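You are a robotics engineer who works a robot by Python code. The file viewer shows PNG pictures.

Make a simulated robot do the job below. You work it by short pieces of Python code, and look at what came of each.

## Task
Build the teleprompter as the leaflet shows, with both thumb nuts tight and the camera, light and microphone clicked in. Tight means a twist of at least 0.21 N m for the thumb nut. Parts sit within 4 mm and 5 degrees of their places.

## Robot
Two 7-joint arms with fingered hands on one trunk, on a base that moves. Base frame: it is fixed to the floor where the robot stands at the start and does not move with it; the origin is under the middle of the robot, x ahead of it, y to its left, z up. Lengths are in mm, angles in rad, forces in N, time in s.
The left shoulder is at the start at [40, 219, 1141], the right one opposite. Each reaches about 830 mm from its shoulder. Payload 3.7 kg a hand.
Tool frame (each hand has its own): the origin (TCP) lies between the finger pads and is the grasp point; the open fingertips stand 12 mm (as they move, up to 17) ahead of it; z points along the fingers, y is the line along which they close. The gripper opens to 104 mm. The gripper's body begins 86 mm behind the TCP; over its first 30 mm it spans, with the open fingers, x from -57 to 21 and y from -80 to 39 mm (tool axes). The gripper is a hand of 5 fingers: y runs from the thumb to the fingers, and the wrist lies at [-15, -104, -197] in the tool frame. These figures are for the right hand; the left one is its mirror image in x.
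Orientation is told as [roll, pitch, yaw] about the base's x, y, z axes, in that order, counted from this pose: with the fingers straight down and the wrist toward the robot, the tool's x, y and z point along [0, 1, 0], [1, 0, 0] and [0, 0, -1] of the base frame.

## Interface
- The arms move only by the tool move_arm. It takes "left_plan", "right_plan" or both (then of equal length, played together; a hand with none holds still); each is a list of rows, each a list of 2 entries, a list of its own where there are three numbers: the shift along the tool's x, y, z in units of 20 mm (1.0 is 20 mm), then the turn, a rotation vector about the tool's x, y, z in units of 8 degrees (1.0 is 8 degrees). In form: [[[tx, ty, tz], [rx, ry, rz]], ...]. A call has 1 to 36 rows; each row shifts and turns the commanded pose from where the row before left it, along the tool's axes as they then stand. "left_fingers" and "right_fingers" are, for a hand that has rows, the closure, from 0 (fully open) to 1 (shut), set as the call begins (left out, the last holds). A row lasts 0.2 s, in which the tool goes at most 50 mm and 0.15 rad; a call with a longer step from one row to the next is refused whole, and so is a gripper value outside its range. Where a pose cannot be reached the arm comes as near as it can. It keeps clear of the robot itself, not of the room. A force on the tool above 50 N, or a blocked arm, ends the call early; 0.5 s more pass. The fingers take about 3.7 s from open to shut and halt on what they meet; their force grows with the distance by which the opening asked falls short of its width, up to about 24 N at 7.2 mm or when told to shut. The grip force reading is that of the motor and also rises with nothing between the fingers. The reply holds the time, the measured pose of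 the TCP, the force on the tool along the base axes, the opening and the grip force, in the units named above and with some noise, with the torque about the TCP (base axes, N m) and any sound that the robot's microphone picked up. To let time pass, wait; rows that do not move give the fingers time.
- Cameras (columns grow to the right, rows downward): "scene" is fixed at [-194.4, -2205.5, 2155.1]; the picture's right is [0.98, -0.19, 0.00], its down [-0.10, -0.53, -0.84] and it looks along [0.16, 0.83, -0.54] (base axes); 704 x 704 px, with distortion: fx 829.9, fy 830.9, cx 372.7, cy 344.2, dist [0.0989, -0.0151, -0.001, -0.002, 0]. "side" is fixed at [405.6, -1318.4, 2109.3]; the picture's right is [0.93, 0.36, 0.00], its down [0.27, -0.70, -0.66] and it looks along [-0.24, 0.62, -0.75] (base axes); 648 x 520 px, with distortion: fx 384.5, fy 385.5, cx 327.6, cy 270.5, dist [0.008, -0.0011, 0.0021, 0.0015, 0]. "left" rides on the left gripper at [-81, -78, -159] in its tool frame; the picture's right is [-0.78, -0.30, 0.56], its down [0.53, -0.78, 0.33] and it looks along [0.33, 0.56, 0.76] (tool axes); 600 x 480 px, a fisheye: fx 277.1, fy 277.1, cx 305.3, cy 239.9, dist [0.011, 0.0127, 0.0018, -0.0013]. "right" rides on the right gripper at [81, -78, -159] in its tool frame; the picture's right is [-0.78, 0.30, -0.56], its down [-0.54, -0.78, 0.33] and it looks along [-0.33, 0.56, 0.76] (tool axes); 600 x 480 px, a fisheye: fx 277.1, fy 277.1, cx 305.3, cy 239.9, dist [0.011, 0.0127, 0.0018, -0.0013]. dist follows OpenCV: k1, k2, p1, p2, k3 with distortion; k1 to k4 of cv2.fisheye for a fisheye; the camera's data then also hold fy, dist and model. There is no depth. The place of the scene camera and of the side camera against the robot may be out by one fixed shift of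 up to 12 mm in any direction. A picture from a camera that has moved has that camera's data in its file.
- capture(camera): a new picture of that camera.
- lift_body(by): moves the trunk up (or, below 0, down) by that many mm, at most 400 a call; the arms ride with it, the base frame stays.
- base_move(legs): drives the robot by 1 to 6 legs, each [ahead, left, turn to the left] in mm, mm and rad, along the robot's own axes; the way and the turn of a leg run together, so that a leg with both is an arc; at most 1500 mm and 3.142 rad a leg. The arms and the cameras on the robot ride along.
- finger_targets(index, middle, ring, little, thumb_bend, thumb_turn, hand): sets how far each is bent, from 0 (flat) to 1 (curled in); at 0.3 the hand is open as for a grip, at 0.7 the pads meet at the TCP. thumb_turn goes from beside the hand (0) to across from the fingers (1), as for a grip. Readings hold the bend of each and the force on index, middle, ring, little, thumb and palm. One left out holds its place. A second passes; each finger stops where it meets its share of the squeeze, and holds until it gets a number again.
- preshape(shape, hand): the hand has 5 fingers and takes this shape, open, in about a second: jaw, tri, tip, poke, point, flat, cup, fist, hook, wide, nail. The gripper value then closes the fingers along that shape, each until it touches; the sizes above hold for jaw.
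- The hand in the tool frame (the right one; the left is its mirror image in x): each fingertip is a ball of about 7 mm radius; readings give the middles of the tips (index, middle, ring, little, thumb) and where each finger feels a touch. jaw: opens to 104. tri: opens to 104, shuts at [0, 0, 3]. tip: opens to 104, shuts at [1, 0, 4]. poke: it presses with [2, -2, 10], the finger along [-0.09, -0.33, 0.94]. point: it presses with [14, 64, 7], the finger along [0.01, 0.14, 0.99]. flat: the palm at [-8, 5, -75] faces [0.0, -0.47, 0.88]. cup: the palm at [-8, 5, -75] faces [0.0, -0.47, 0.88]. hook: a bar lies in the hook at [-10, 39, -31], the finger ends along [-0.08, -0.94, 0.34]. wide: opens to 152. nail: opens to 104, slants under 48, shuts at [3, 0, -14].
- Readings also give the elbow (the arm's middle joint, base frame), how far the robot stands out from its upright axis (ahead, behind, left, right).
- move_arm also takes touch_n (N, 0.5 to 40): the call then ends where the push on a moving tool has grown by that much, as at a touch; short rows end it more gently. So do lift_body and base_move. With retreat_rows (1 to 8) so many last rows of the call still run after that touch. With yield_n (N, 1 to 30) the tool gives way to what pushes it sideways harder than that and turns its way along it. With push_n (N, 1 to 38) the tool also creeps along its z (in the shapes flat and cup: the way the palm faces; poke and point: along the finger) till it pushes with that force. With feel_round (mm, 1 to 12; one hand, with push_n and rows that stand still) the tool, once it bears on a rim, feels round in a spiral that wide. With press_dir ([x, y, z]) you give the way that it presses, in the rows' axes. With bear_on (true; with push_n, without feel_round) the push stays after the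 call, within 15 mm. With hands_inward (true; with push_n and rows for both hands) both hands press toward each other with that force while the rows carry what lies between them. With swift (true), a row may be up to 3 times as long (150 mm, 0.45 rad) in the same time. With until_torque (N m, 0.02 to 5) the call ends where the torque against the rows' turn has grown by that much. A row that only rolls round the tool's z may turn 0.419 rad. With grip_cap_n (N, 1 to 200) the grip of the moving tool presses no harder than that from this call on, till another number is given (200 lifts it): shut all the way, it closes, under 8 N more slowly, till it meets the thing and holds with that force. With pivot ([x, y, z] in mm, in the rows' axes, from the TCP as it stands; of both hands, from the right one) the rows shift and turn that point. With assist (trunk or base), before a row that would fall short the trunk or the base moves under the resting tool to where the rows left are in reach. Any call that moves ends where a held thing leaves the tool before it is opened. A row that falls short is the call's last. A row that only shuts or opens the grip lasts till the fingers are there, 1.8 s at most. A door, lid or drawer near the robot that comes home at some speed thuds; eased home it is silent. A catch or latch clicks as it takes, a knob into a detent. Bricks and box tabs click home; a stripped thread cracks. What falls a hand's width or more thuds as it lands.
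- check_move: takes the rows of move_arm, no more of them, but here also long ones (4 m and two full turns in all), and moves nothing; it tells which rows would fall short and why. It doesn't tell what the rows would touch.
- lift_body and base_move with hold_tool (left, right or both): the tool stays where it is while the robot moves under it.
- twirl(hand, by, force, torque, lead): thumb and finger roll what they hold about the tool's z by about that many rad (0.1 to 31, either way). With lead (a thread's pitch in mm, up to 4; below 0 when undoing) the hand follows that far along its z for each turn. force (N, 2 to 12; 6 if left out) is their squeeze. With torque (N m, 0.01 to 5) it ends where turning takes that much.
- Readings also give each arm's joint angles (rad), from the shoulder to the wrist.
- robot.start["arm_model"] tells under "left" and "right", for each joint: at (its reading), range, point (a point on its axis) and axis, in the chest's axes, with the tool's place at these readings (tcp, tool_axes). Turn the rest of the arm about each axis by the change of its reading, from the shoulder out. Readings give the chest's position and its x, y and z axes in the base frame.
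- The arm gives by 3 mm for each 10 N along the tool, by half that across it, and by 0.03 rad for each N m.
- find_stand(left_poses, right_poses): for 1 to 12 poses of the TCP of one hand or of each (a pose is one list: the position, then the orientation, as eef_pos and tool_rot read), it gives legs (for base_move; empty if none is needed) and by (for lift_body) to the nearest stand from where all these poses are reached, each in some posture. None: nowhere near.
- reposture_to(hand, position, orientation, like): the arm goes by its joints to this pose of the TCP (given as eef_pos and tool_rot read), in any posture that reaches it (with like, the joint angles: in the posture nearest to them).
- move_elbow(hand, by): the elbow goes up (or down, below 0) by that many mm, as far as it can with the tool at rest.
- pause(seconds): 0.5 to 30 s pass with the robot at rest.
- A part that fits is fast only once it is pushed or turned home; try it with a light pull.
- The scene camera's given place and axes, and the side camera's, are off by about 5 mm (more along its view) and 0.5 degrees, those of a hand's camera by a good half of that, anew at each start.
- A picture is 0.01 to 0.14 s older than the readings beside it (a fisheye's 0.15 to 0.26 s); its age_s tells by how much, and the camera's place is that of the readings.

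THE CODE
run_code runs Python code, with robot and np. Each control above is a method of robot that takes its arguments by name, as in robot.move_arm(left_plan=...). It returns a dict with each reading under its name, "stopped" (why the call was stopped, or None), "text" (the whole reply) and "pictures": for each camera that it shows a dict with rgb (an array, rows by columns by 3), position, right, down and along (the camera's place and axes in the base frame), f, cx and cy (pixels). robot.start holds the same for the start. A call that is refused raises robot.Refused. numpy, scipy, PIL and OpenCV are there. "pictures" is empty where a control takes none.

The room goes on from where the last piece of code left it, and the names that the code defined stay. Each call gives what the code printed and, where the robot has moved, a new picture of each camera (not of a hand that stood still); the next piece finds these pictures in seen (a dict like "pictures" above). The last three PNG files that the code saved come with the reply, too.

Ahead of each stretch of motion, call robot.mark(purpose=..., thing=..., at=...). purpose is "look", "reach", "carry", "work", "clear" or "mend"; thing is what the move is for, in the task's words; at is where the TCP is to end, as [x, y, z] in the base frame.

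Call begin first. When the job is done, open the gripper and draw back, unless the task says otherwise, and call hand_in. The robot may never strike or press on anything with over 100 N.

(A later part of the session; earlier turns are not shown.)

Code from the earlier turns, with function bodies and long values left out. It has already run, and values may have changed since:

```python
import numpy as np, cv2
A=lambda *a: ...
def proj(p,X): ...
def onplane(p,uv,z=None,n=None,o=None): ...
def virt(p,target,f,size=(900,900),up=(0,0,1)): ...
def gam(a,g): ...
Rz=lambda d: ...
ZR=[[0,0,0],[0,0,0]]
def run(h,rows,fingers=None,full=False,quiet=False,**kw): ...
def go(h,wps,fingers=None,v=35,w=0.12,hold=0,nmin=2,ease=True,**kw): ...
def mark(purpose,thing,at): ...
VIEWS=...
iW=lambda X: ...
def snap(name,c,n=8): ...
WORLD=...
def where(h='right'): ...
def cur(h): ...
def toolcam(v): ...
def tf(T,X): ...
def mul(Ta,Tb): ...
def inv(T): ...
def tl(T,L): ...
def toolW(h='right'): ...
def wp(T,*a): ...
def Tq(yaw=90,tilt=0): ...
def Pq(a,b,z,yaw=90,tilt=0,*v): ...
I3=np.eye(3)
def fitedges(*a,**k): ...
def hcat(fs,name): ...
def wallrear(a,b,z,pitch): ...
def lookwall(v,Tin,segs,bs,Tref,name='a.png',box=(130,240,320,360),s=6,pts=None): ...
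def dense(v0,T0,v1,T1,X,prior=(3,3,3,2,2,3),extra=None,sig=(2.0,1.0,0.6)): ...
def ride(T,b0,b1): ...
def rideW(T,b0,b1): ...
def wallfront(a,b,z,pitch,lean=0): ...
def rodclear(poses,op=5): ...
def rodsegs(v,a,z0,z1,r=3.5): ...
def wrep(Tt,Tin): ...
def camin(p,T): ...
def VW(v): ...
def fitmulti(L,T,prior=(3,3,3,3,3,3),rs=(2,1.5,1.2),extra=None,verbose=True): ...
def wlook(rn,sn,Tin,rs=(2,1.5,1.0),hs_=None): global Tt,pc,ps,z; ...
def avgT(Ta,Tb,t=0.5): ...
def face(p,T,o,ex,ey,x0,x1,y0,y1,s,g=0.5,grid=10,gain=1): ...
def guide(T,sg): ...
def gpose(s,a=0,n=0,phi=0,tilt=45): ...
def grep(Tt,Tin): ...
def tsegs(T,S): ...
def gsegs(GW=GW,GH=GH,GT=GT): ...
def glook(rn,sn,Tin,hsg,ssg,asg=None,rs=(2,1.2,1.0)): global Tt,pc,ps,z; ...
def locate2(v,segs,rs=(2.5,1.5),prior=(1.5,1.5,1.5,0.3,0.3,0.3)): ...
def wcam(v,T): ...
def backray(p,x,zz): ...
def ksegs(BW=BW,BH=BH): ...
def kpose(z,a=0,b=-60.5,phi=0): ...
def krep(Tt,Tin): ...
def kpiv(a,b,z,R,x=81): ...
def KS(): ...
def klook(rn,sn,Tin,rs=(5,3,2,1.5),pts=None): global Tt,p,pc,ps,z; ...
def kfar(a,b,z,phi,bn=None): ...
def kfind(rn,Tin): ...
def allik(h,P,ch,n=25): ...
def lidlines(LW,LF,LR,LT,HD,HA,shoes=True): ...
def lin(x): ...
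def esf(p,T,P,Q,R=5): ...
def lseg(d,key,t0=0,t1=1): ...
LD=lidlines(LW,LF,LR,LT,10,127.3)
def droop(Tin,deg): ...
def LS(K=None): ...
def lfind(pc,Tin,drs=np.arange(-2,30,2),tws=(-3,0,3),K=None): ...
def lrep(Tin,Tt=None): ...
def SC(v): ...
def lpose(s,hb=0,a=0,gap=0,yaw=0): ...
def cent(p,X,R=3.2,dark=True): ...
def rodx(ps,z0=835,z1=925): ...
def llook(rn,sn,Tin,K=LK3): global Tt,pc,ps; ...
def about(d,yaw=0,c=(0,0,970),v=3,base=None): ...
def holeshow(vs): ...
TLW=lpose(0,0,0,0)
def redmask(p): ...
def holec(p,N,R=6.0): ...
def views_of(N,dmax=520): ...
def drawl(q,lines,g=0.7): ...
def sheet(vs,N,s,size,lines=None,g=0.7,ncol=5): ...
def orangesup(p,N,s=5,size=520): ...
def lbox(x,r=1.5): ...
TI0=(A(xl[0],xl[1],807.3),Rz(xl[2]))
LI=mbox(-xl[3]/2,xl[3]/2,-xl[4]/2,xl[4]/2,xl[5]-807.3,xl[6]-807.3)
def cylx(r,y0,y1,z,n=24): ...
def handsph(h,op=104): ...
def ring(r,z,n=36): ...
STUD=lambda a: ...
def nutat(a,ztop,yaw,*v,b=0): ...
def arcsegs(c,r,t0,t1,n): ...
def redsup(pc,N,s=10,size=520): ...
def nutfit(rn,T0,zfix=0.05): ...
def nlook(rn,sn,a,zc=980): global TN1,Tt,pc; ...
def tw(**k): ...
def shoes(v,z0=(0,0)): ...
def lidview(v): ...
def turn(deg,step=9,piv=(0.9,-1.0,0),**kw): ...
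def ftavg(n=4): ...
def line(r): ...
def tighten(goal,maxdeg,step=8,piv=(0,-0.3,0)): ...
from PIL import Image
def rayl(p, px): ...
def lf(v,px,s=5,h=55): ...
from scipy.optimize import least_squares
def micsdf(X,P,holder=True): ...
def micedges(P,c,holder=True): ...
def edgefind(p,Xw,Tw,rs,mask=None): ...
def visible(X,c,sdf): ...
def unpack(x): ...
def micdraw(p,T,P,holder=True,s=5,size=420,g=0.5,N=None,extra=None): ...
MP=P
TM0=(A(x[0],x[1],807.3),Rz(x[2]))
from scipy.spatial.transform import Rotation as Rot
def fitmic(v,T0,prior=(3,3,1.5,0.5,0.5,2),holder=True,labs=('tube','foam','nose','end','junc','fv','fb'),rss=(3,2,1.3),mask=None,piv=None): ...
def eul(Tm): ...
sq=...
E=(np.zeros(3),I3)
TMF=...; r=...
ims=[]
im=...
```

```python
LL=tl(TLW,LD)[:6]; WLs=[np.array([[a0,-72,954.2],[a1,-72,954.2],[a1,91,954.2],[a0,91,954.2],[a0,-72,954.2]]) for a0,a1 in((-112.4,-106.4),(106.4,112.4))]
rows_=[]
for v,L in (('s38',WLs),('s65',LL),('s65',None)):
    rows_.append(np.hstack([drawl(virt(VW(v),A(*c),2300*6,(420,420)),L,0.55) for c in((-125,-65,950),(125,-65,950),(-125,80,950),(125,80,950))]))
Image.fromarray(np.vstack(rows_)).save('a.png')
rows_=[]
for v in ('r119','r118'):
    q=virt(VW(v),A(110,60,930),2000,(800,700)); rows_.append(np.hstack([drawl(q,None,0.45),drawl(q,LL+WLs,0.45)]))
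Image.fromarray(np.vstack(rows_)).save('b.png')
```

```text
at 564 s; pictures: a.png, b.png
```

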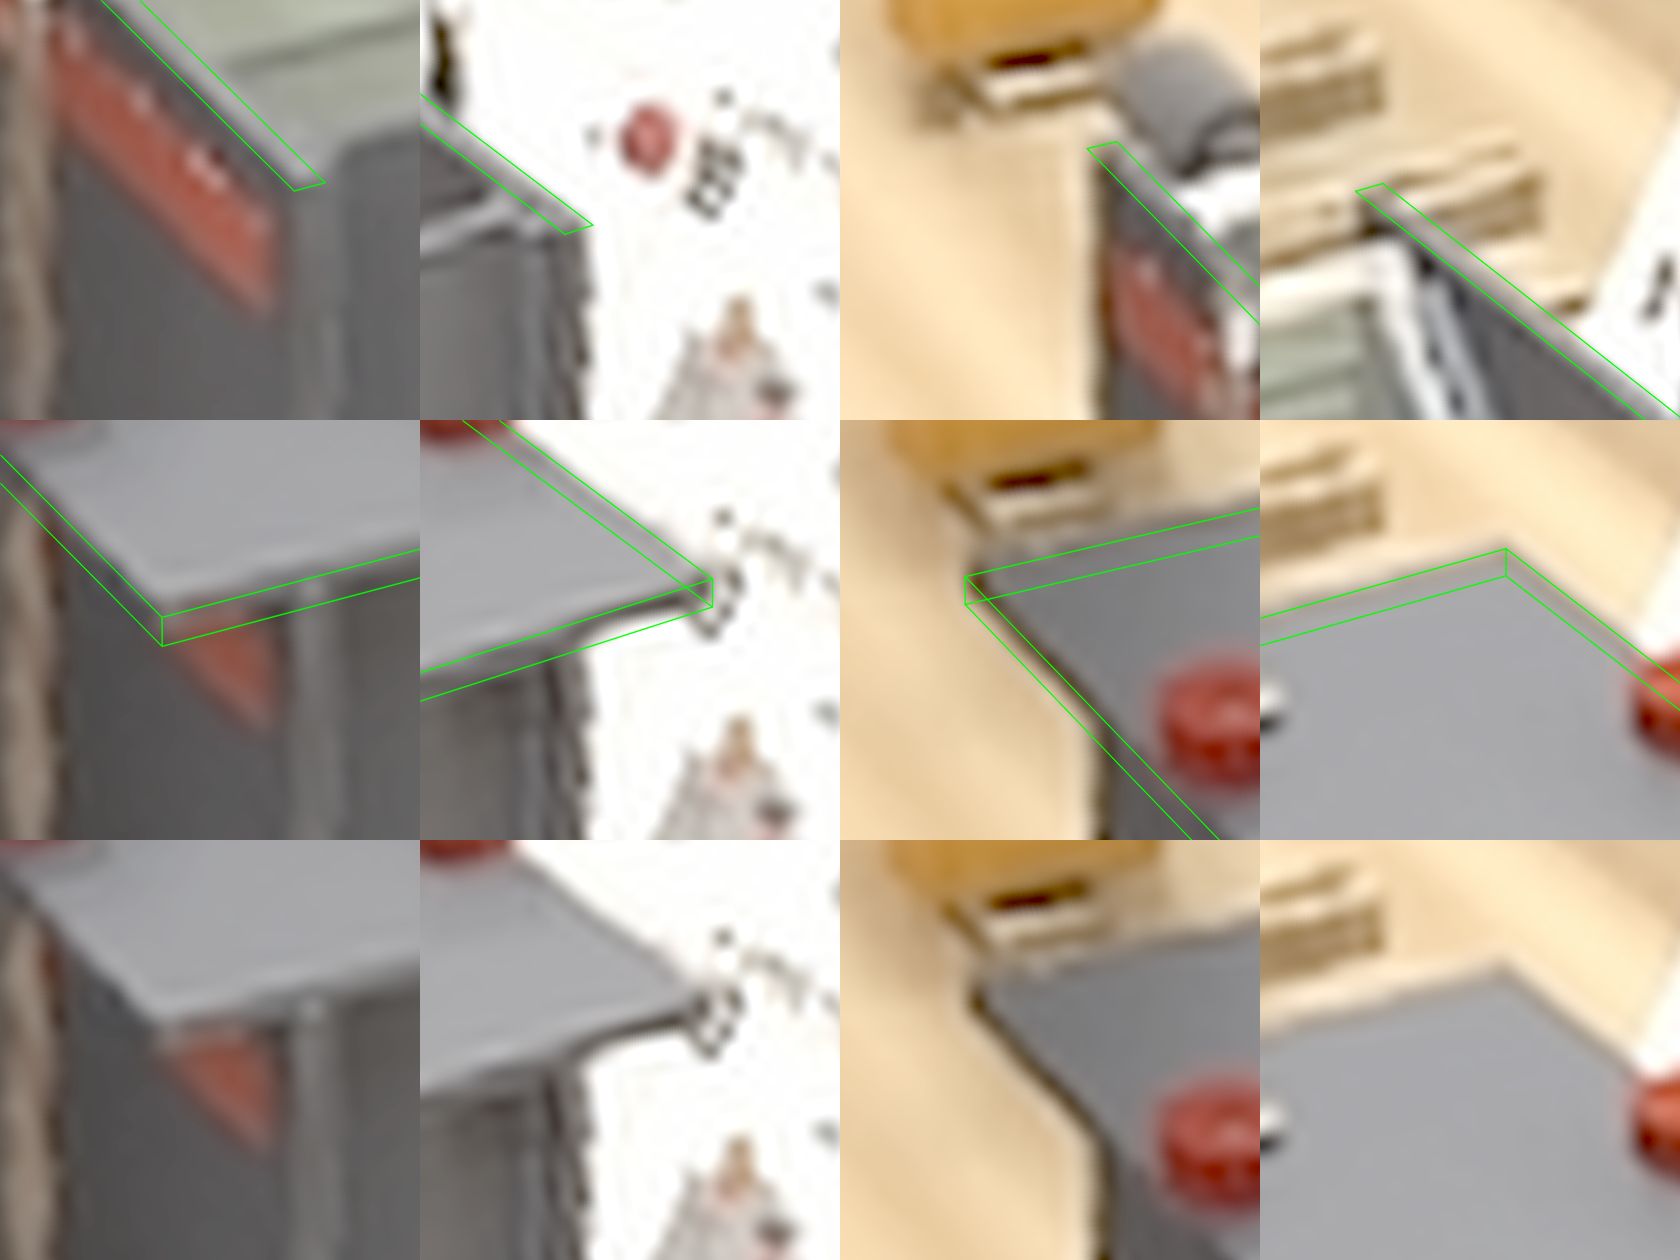

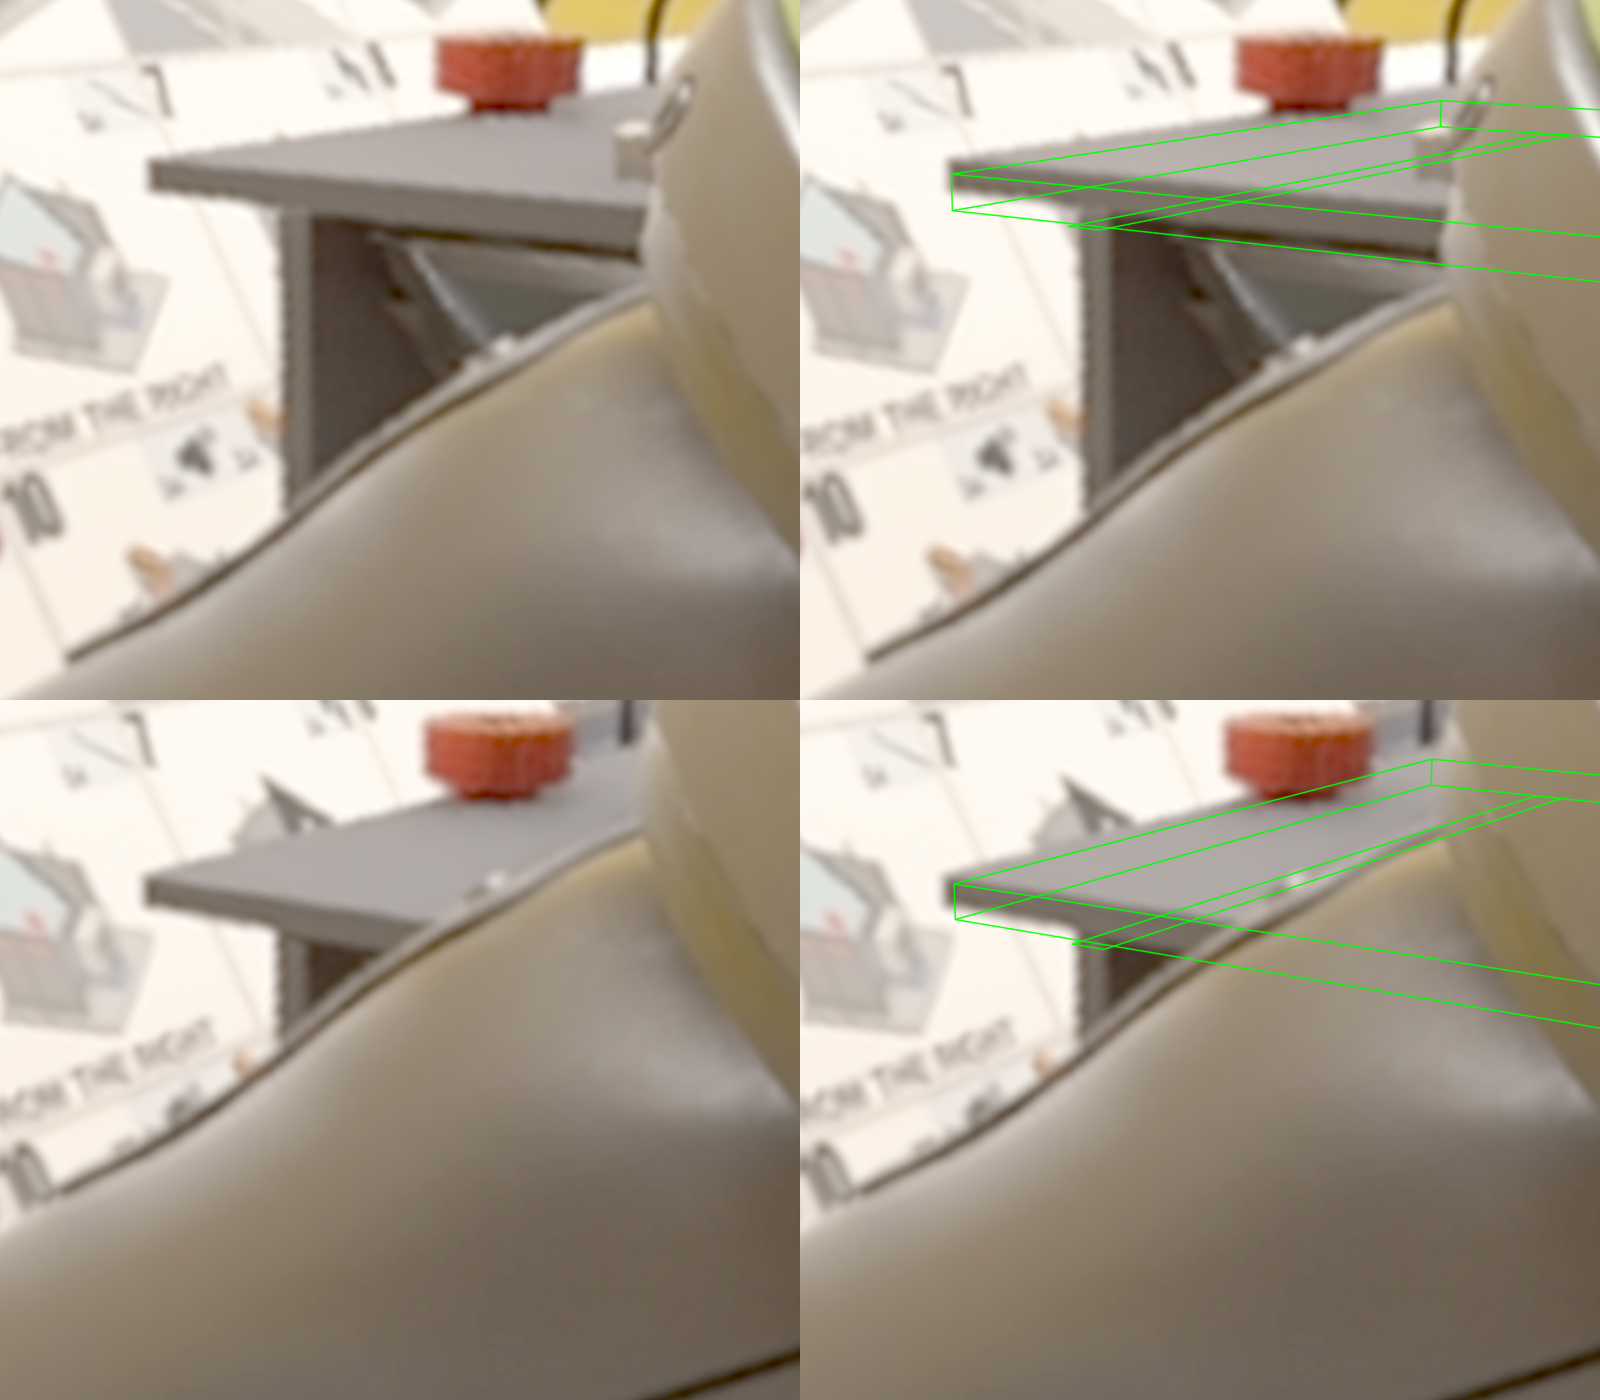

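```python
LP=dict(hx=27.,hy=11.,z0=14.5,z1=58.5,rr=3.,y0=0.,w=9.,wo=13.6)
def ltedges(P,c,foot=False):
    X=[];Tn=[];Lb=[]; ce=A(0,P['y0'],(P['z0']+P['z1'])/2); H=A(P['hx'],P['hy'],(P['z1']-P['z0'])/2)-P['rr']
    H0=A(24.,8.,19.); ce0=A(0,0,36.5)
    for k in range(3):
        i,j=[m for m in range(3) if m!=k]
        for si in(-1,1):
            for sj in(-1,1):
                e0=ce0.copy(); e0[i]+=si*H0[i]; e0[j]+=sj*H0[j]; d=(c-e0)[[i,j]]; D=np.linalg.norm(d); th0=np.arctan2(d[1],d[0])
                if D<4: continue
                for s in(-1,1):
                    th=th0+s*np.arccos(3/D); n=A(np.cos(th),np.sin(th))
                    if n[0]*si>=0 and n[1]*sj>=0:
                        for t in np.linspace(-.95,.95,(12,6,8)[k]):
                            e=ce.copy(); e[i]+=si*H[i]+n[0]*P['rr']; e[j]+=sj*H[j]+n[1]*P['rr']; e[k]+=t*H[k]; X.append(e); Tn.append(I3[k]); Lb.append('body')
    sy=np.sign(c[1])
    for t in np.linspace(-7,7,6):
        if foot: X.append([t,sy*P['w'],0]); Tn.append(I3[0]); Lb.append('fb')
    return np.array(X,float),np.array(Tn,float),np.array(Lb)
def ltdraw(p,T,P,s=5,size=420,g=0.7,foot=False,N=None,extra=None):
    c=tf(inv(T),p['position']); X,_,_=ltedges(P,c,foot); N=tf(T,A(0,0,30)) if N is None else N
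    q=virt(p,N,np.linalg.norm(p['position']-N)*s,(size,size),up=T[1][:,2]); im=drawl(q,extra,g)
    for u in proj(q,tf(T,X)): cv2.circle(im,(int(round(u[0]*16)),int(round(u[1]*16))),20,(0,255,0),-1,cv2.LINE_AA,4)
    for u in proj(q,tf(T,sq((0,0,0),P['w']) if foot else np.r_[sq((0,0,0),P['wo']),sq((0,0,5),P['wo'])])): cv2.circle(im,(int(round(u[0]*16)),int(round(u[1]*16))),28,(0,0,255),-1,cv2.LINE_AA,4)
    return im
def chroma(p):
    q=dict(p); f=p['rgb'].astype(np.float32)+4; c=np.clip((f[...,0]-f[...,2])/f[...,0],0,1); q['rgb']=np.repeat((255*(0.15+0.85*c)**2)[...,None],3,2)*(f.sum(2)>40)[...,None]; return q
vs=['r97','r98','r99','r66','r82','r83','r107','r108','r118','r119','r121','r125']
PV={v:VW(v) for v in vs}; PC={v:chroma(PV[v]) for v in vs}; keys=['hx','hy','z0','z1','rr']; P0=dict(LP)
x=np.r_[1.8,357.1,0.3,[LP[k] for k in keys],np.zeros(3*len(vs))]; x[-3:]=(1,-2,0)
def unpack(x):
    P=dict(LP); P.update(zip(keys,x[3:8])); return P,[(A(x[0],x[1],807.3)+x[8+3*i:11+3*i],Rz(x[2])) for i in range(len(vs))]
for rs in (5,3,2,1.2):
    P,Ts=unpack(x); obs=[]
    for v,T in zip(vs,Ts):
        c=tf(inv(T),PV[v]['position']); X,Tn,Lb=ltedges(P,c); u,n,okk=edgefind(PC[v] if rs>1.5 else PV[v],tf(T,X),Tn@T[1].T,rs); obs.append((c,u,n,okk))
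    def res(x):
        P,Ts=unpack(x); o=[]
        for v,T,(c,u,n,okk) in zip(vs,Ts,obs):
            X,_,_=ltedges(P,c); o.append((((proj(PV[v],tf(T,X))-u)*n).sum(1))[okk]/0.4)
        return np.concatenate(o+[(x[3:8]-A(*[P0[k] for k in keys]))/A(2,2,3,3,1),x[8:]/2.0])
    s_=least_squares(res,x,loss='soft_l1',max_nfev=12); x=s_.x
    print(rs,np.median(abs(s_.fun)).round(2),x[:3].round(2),dict(zip(keys,x[3:8].round(1).tolist())))
print(x[8:].reshape(-1,3).round(1)); P,Ts=unpack(x); LP=P
ims=[ltdraw(PV[v],T,P) for v,T in zip(vs,Ts)]
Image.fromarray(np.vstack([np.hstack(ims[i:i+4]) for i in (0,4,8)])).save('a.png')
```

```text
5 0.53 [  3.08 356.63   0.21] {'hx': 27.6, 'hy': 11.7, 'z0': 12.1, 'z1': 58.8, 'rr': 2.3}
3 0.53 [  3.03 356.66   0.17] {'hx': 27.5, 'hy': 11.7, 'z0': 12.2, 'z1': 58.8, 'rr': 2.3}
2 0.55 [  3.   356.72   0.18] {'hx': 27.6, 'hy': 11.7, 'z0': 12.1, 'z1': 58.8, 'rr': 2.4}
1.2 0.41 [  2.72 356.92   0.29] {'hx': 27.7, 'hy': 11.8, 'z0': 13.6, 'z1': 58.6, 'rr': 2.8}
[[ 0.2  0.3  0.5]
 [ 0.4 -0.6  1. ]
 [-0.7  0.3  0.4]
 [-0.4  0.6 -0.5]
 [ 0.  -0.3 -0.3]
 [-0.1 -0.9  2.7]
 [-0.4 -0.8 -0.3]
 [-1.9  0.8  0.7]
 [ 0.2  1.1 -0.9]
 [ 0.  -0.  -0.1]
 [ 0.9  0.3 -1. ]
 [ 1.5 -0.8 -2.8]]
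at 564 s; pictures: a.png
```

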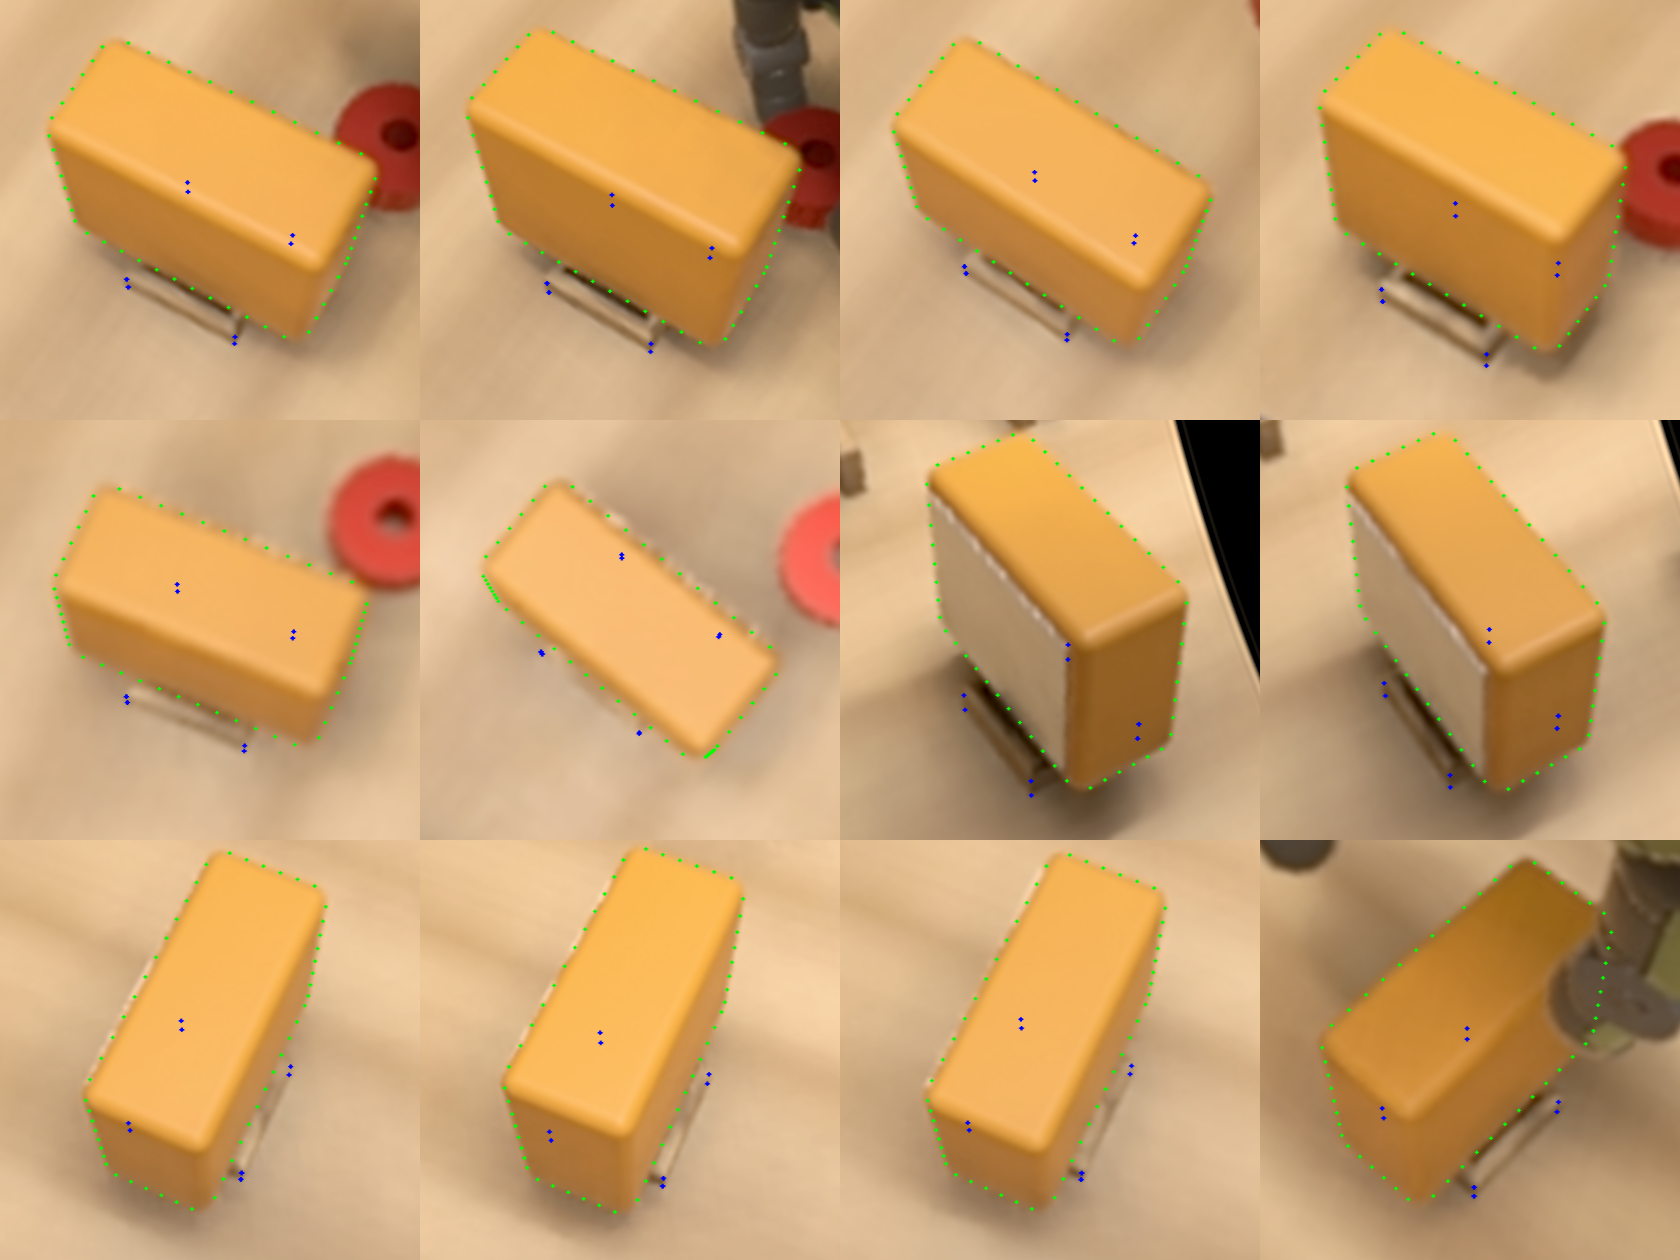

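```python
def greymask(p):
    f=p['rgb'].astype(np.float32)+4; m=((f[...,0]-f[...,2])/f[...,0]<0.36)&(f.sum(2)<230)|(f[...,1]>0.93*f[...,0])&(f[...,1]-f[...,2]>15); return cv2.dilate(m.astype(np.uint8),np.ones((5,5),np.uint8))>0
HM=np.zeros((480,600),np.uint8); cv2.fillPoly(HM,[np.array([[274,316],[300,300],[322,296],[335,272],[400,255],[400,370],[274,360]])],1); HM=HM>0
def fitlt(v,T0,prior=(3,3,1.5,0.3,0.3,1.5),rss=(3,2,1.2),mask=None,foot=False,piv=A(0,0,38.)):
    p=toolcam(v); pc=chroma(p); x=np.zeros(6)
    def Tx(x):
        R=Rot.from_rotvec(np.radians(x[3:])).as_matrix(); return mul(T0,(piv-R@piv+x[:3],R))
    for rs in rss:
        T=Tx(x); c=tf(inv(T),p['position']); X,Tn,Lb=ltedges(LP,c,foot and rs<1.6); u,n,okk=edgefind(pc if rs>1.5 else p,tf(T,X),Tn@T[1].T,rs,mask)
        s_=least_squares(lambda x:np.r_[(((proj(p,tf(Tx(x),X))-u)*n).sum(1))[okk]/0.4,x/A(*prior)],x,loss='soft_l1'); x=s_.x
    print('fit',x.round(2),'sd',np.sqrt(np.diag(np.linalg.inv(s_.jac.T@s_.jac))).round(2),'n',okk.sum(),'med',np.median(abs(s_.fun)).round(2)); return Tx(x)
def eul90(T): return np.degrees(Rot.from_matrix(Tq(90,0)@T[1]).as_rotvec()).round(2)
Tt=toolW('right'); Tlt=fitlt('r125',mul(inv(Tt),(A(3.7,356.5,806),Rz(0.25))),mask=HM); Tlw=mul(Tt,Tlt); print(Tlt[0].round(2),Tlw[0].round(2),np.degrees(Rot.from_matrix(Tlw[1]).as_rotvec()).round(2))
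g=tf(Tlw,A(0,0,41.5)); print(g)
if np.linalg.norm(g-A(3.7,356.5,847.5))<4:
    wps=[Pq(g[0],g[1]+1.2,g[2]+28,90.3,0,12),Pq(g[0],g[1]+1.2,g[2],90.3,0,10)]
    mark('reach','light',wps[-1][0])
    r=go('right',wps,fingers=0.66,hold=1)
    snap('r126','right'); Tt=toolW('right'); print(where(), r['right_fingertips'])
    Tlt=fitlt('r126',mul(inv(Tt),Tlw),mask=HM); print(Tlt[0].round(2),tf(Tlt,A(0,0,38)).round(2),eul90(Tlt))
    Image.fromarray(ltdraw(toolcam('r126'),Tlt,LP,s=8,size=900)).save('a.png')
```

```text
fit [-2.34 -2.79  5.29 -0.34 -0.25 -0.56] sd [0.55 0.85 1.98 0.51 0.36 0.51] n 30 med 0.59
[-0.69 -4.74 82.55] [  1.54 353.47 811.29] [-0.34 -0.25 -0.31]
[  1.354 353.717 852.791]
at 564 s; pictures: none, as the robot has not moved
```

```python
pw=wcam('r125',Tt)
ims=[face(pw,E,(2.7,257.3,810),(1,0,0),(0,1,0),-25,25,-25,25,10,grid=5,g=0.8),face(pw,E,(2.7,356.9,810),(1,0,0),(0,1,0),-25,25,-25,25,10,grid=5,g=0.8),face(pw,E,(-38.5,527,810),(1,0,0),(0,1,0),-25,25,-25,25,10,grid=5,g=0.8)]
ims2=[face(pw,E,(-107.7,198.7,807.3),(1,0,0),(0,1,0),-25,25,-25,25,10,grid=5,g=0.8),ltdraw(toolcam('r125'),Tlt,LP,s=6,size=500),ltdraw(toolcam('r125'),mul(inv(Tt),(A(4.2,356.1,804.5),Rz(0.25))),LP,s=6,size=500)]
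Image.fromarray(np.vstack([np.hstack(ims),np.hstack(ims2)])).save('a.png'); print(pw['position'],VW('r125')['position'])
im=pw['rgb'].copy(); im[HM]//=2; Image.fromarray(cv2.resize(im[220:380,200:400],None,fx=4,fy=4)).save('b.png')
```

```text
[ -81.79   277.425 1048.834] [ -80.536  277.046 1048.38 ]
Traceback (most recent call last):
  File "code239", line 5, in <module>
    im=pw['rgb'].copy(); im[HM]//=2; Image.fromarray(cv2.resize(im[220:380,200:400],None,fx=4,fy=4)).save('b.png')
                                     ~~~~~~~~~~~~~~~^^^^^^^^^^^^^^^^^^^^^^^^^^^^^^^^^^^^^^^^^^^^^^^^
TypeError: Cannot handle this data type: (1, 1, 3), <f4
at 564 s; pictures: a.png
```

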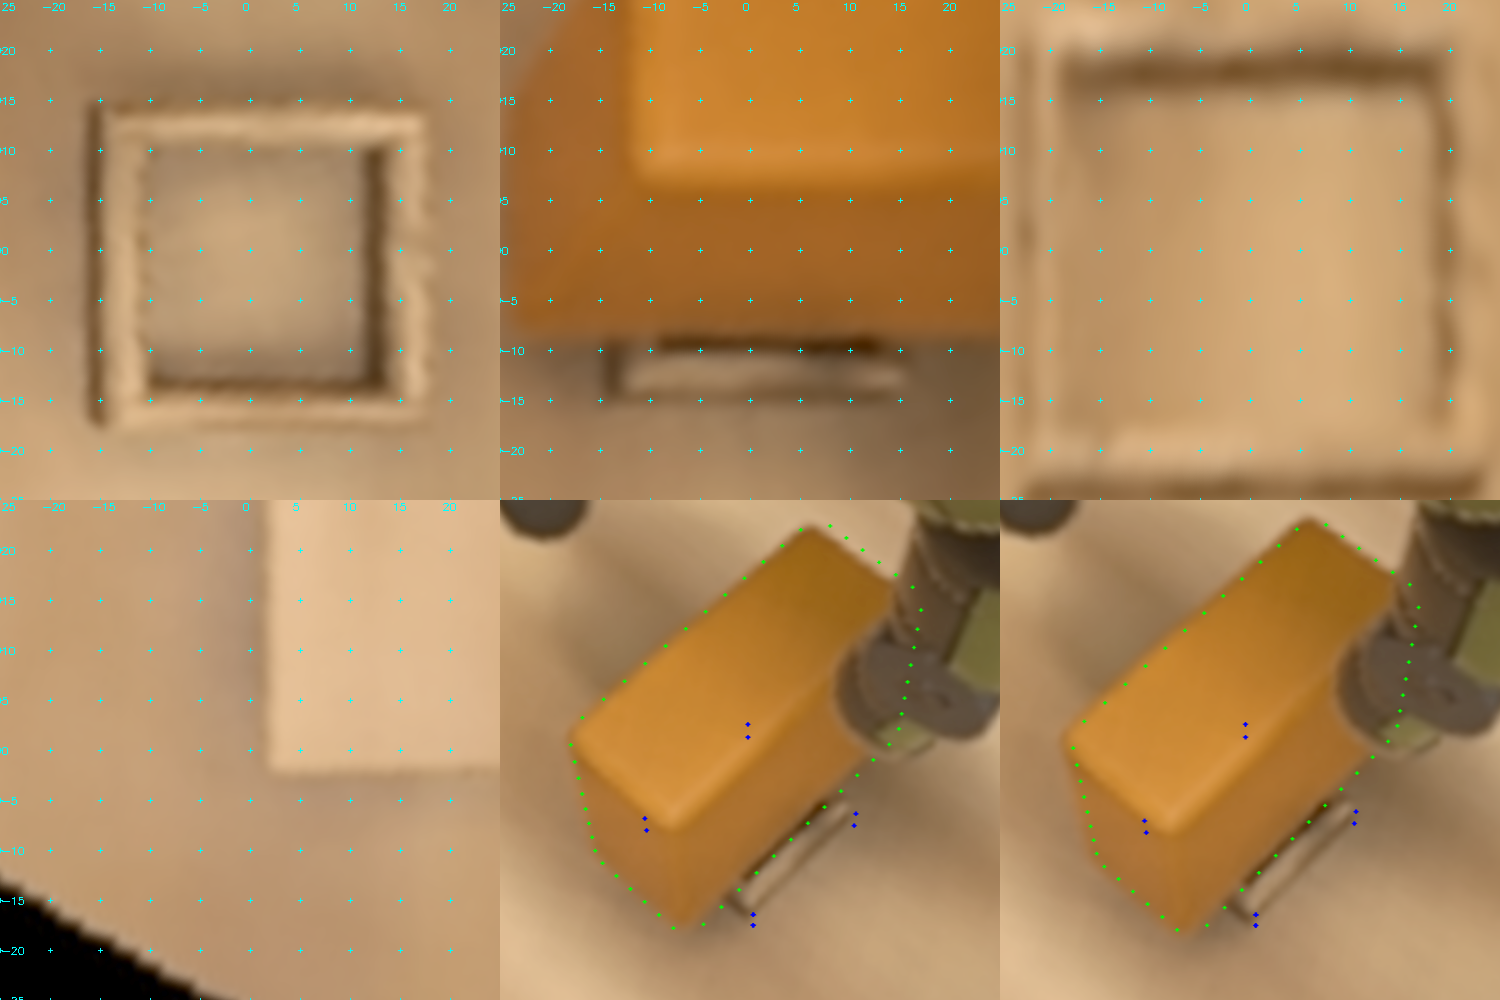

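```python
Tlw=(A(3.2,356.0,808),Rz(0.3)); g=tf(Tlw,A(0,0,41.5))
wps=[Pq(g[0],g[1]+1.2,g[2]+28,90.3,0,12),Pq(g[0],g[1]+1.2,g[2],90.3,0,10)]
mark('reach','light',wps[-1][0])
r=go('right',wps,fingers=0.66,hold=1)
snap('r126','right'); Tt=toolW('right'); print(where(), r['right_fingertips'])
Tlt=mul(inv(Tt),Tlw); print(Tlt[0].round(2),tf(Tlt,A(0,0,38)).round(2),eul90(Tlt))
Image.fromarray(ltdraw(toolcam('r126'),Tlt,LP,s=8,size=900)).save('a.png')
```

```text
t 565.6 stopped: None
  right pos [722.8  80.5 849.5] rot [0.002 0.004 1.638] F [0.5 0.4 0.7] T [-0.03 -0.02  0.  ] open 34.3 grip 0.0 ff [0.1 0.1 0.  0.  0.  0. ]
     q [ 0.679  0.932 -0.97   1.721  1.55  -1.028 -0.888] margin 0.79 chest [ 266.3  165.2 1233.7]
  > right joints allow a turn about the tool's z of: [2.269, -2.618]
(array([  2.8, 356.9, 849.4]), array([ 0.11,  0.25, 90.41])) [[7.6, 23.6, 3.8], [-9.0, 24.8, 4.4], [-25.6, -7.1, -55.0], [-36.8, -7.2, -61.9], [-1.4, -26.3, 3.0]]
[-0.46 -0.76 41.43] [-0.38 -0.92  3.43] [ 0.25 -0.11 -0.11]
at 566 s; pictures: scene, right, side, a.png
```

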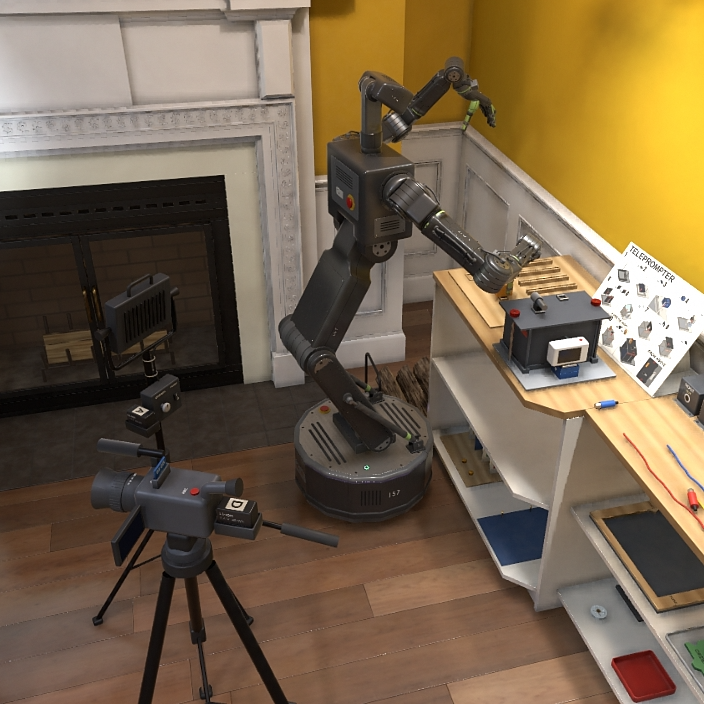

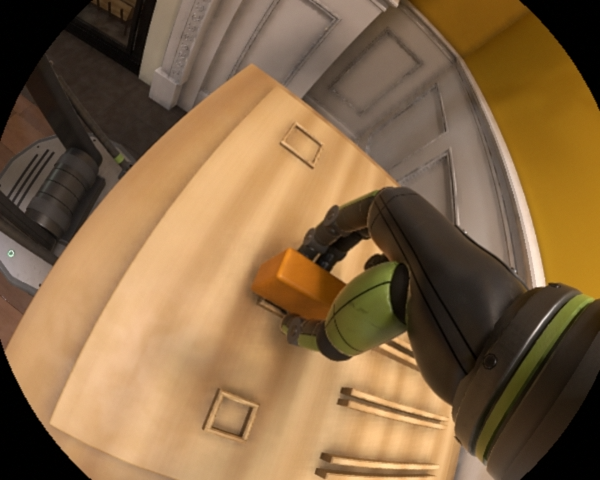

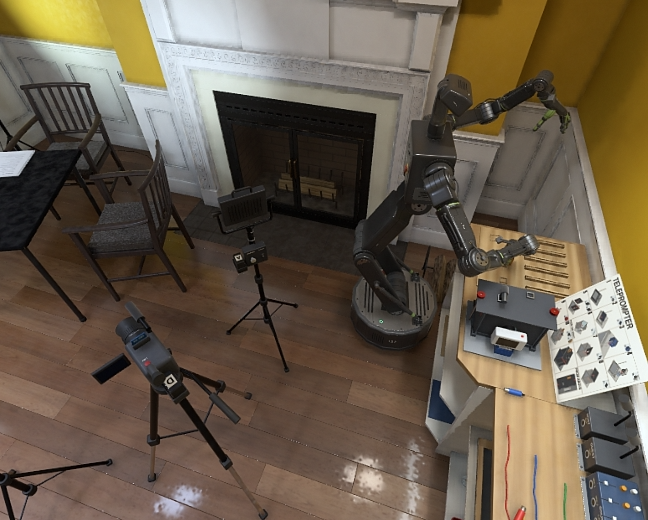

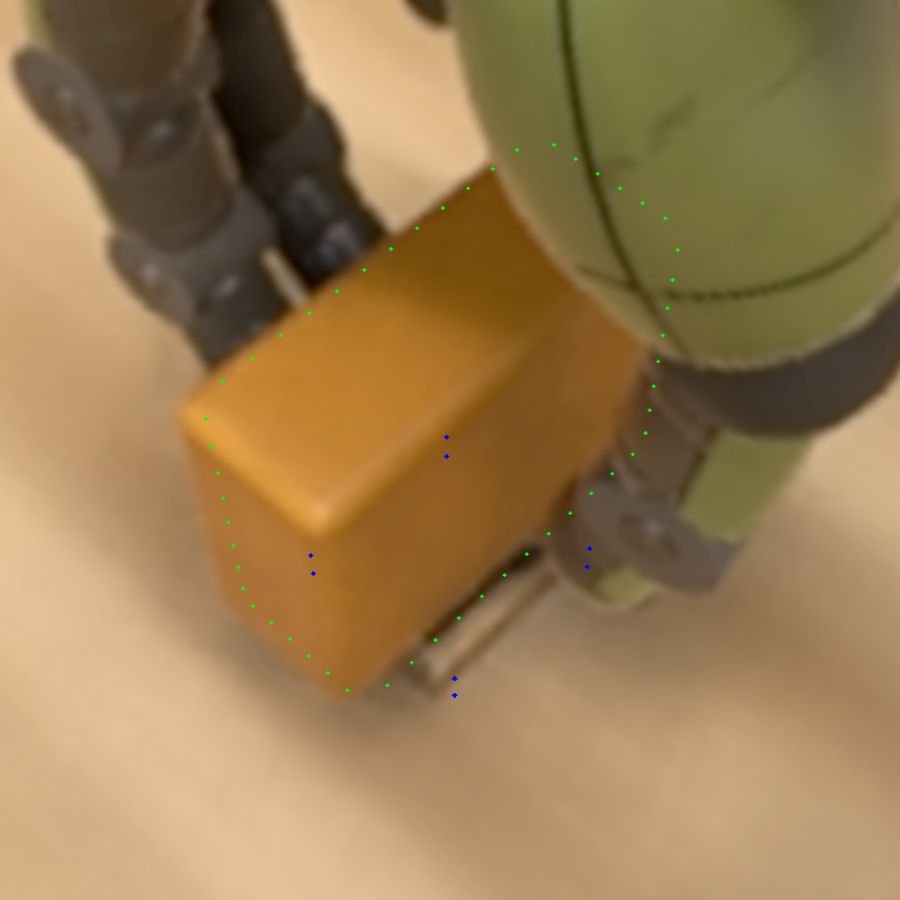

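```python
def handmask(v,T,polys,s=8,size=900):
    p=toolcam(v); N=tf(T,A(0,0,30)); q=virt(p,N,np.linalg.norm(p['position']-N)*s,(size,size),up=T[1][:,2]); m=np.zeros((480,600),np.uint8)
    for po in polys: cv2.fillPoly(m,[np.round([proj(p,onplane(q,u,0)) for u in po]).astype(np.int32)],1)
    return m>0
HM2=handmask('r126',Tlt,[[(440,100),(480,180),(560,290),(620,360),(530,500),(520,600),(700,680),(880,400),(800,50)]])
Tl0=fitlt('r126',Tlt,prior=(3,3,0.2,0.1,0.1,0.5),mask=HM2,rss=(4.5,2,1.2)); X=tf(Tl0,A(0,0,38)); print(X.round(2),eul90(Tl0))
if abs(X[0])<3 and abs(X[1])<3:
    r=run('right',[[[X[0]/20,(X[1]+1.4)/20,0],[0,0,0]]]+[ZR]*5,1.0,grip_cap_n=14)
    print(r['right_fingertips']); snap('r127','right'); Tt2=toolW('right'); print(where())
    Tl1_=mul(inv(Tt2),mul(Tt,Tl0))
    Image.fromarray(np.hstack([ltdraw(toolcam('r126'),Tl0,LP,s=7,size=800),ltdraw(toolcam('r127'),Tl1_,LP,s=7,size=800)])).save('a.png')
```

```text
fit [-2.12  1.37 -0.04  0.01 -0.01 -0.62] sd [0.11 0.15 0.2  0.1  0.1  0.42] n 30 med 0.31
[1.73 0.45 3.47] [ 0.27 -0.12 -0.73]
t 567.3 stopped: None
  right pos [720.7  83.8 850.4] rot [0.003 0.004 1.638] F [ 0.5 -0.2 -0.8] T [ 0.01 -0.01 -0.01] open 18.1 grip 13.8 ff [ 7.7  5.9  0.1  0.1 13.5  0. ]
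     q [ 0.679  0.93  -0.972  1.73   1.543 -1.026 -0.876] margin 0.78 chest [ 266.4  165.2 1233.7]
  > left_mean force: [-0.03, 0.13, -0.2]
  > right_mean force: [0.0, 0.31, 0.1]
  > right_touch: [[8.7, 10.2, 4.0], [-8.7, 11.2, 3.4], -, -, [-0.1, -14.4, 3.2]]
  > right joints allow a turn about the tool's z of: [2.269, -2.618]
[[9.5, 14.5, 4.1], [-9.2, 16.0, 3.5], [-24.5, -6.2, -61.2], [-36.6, -7.6, -66.4], [0.8, -19.4, 3.5]]
(array([  1.6, 358.7, 849.7]), array([ 0.2 ,  0.23, 90.39]))
at 567 s; pictures: scene, right, side, a.png
```

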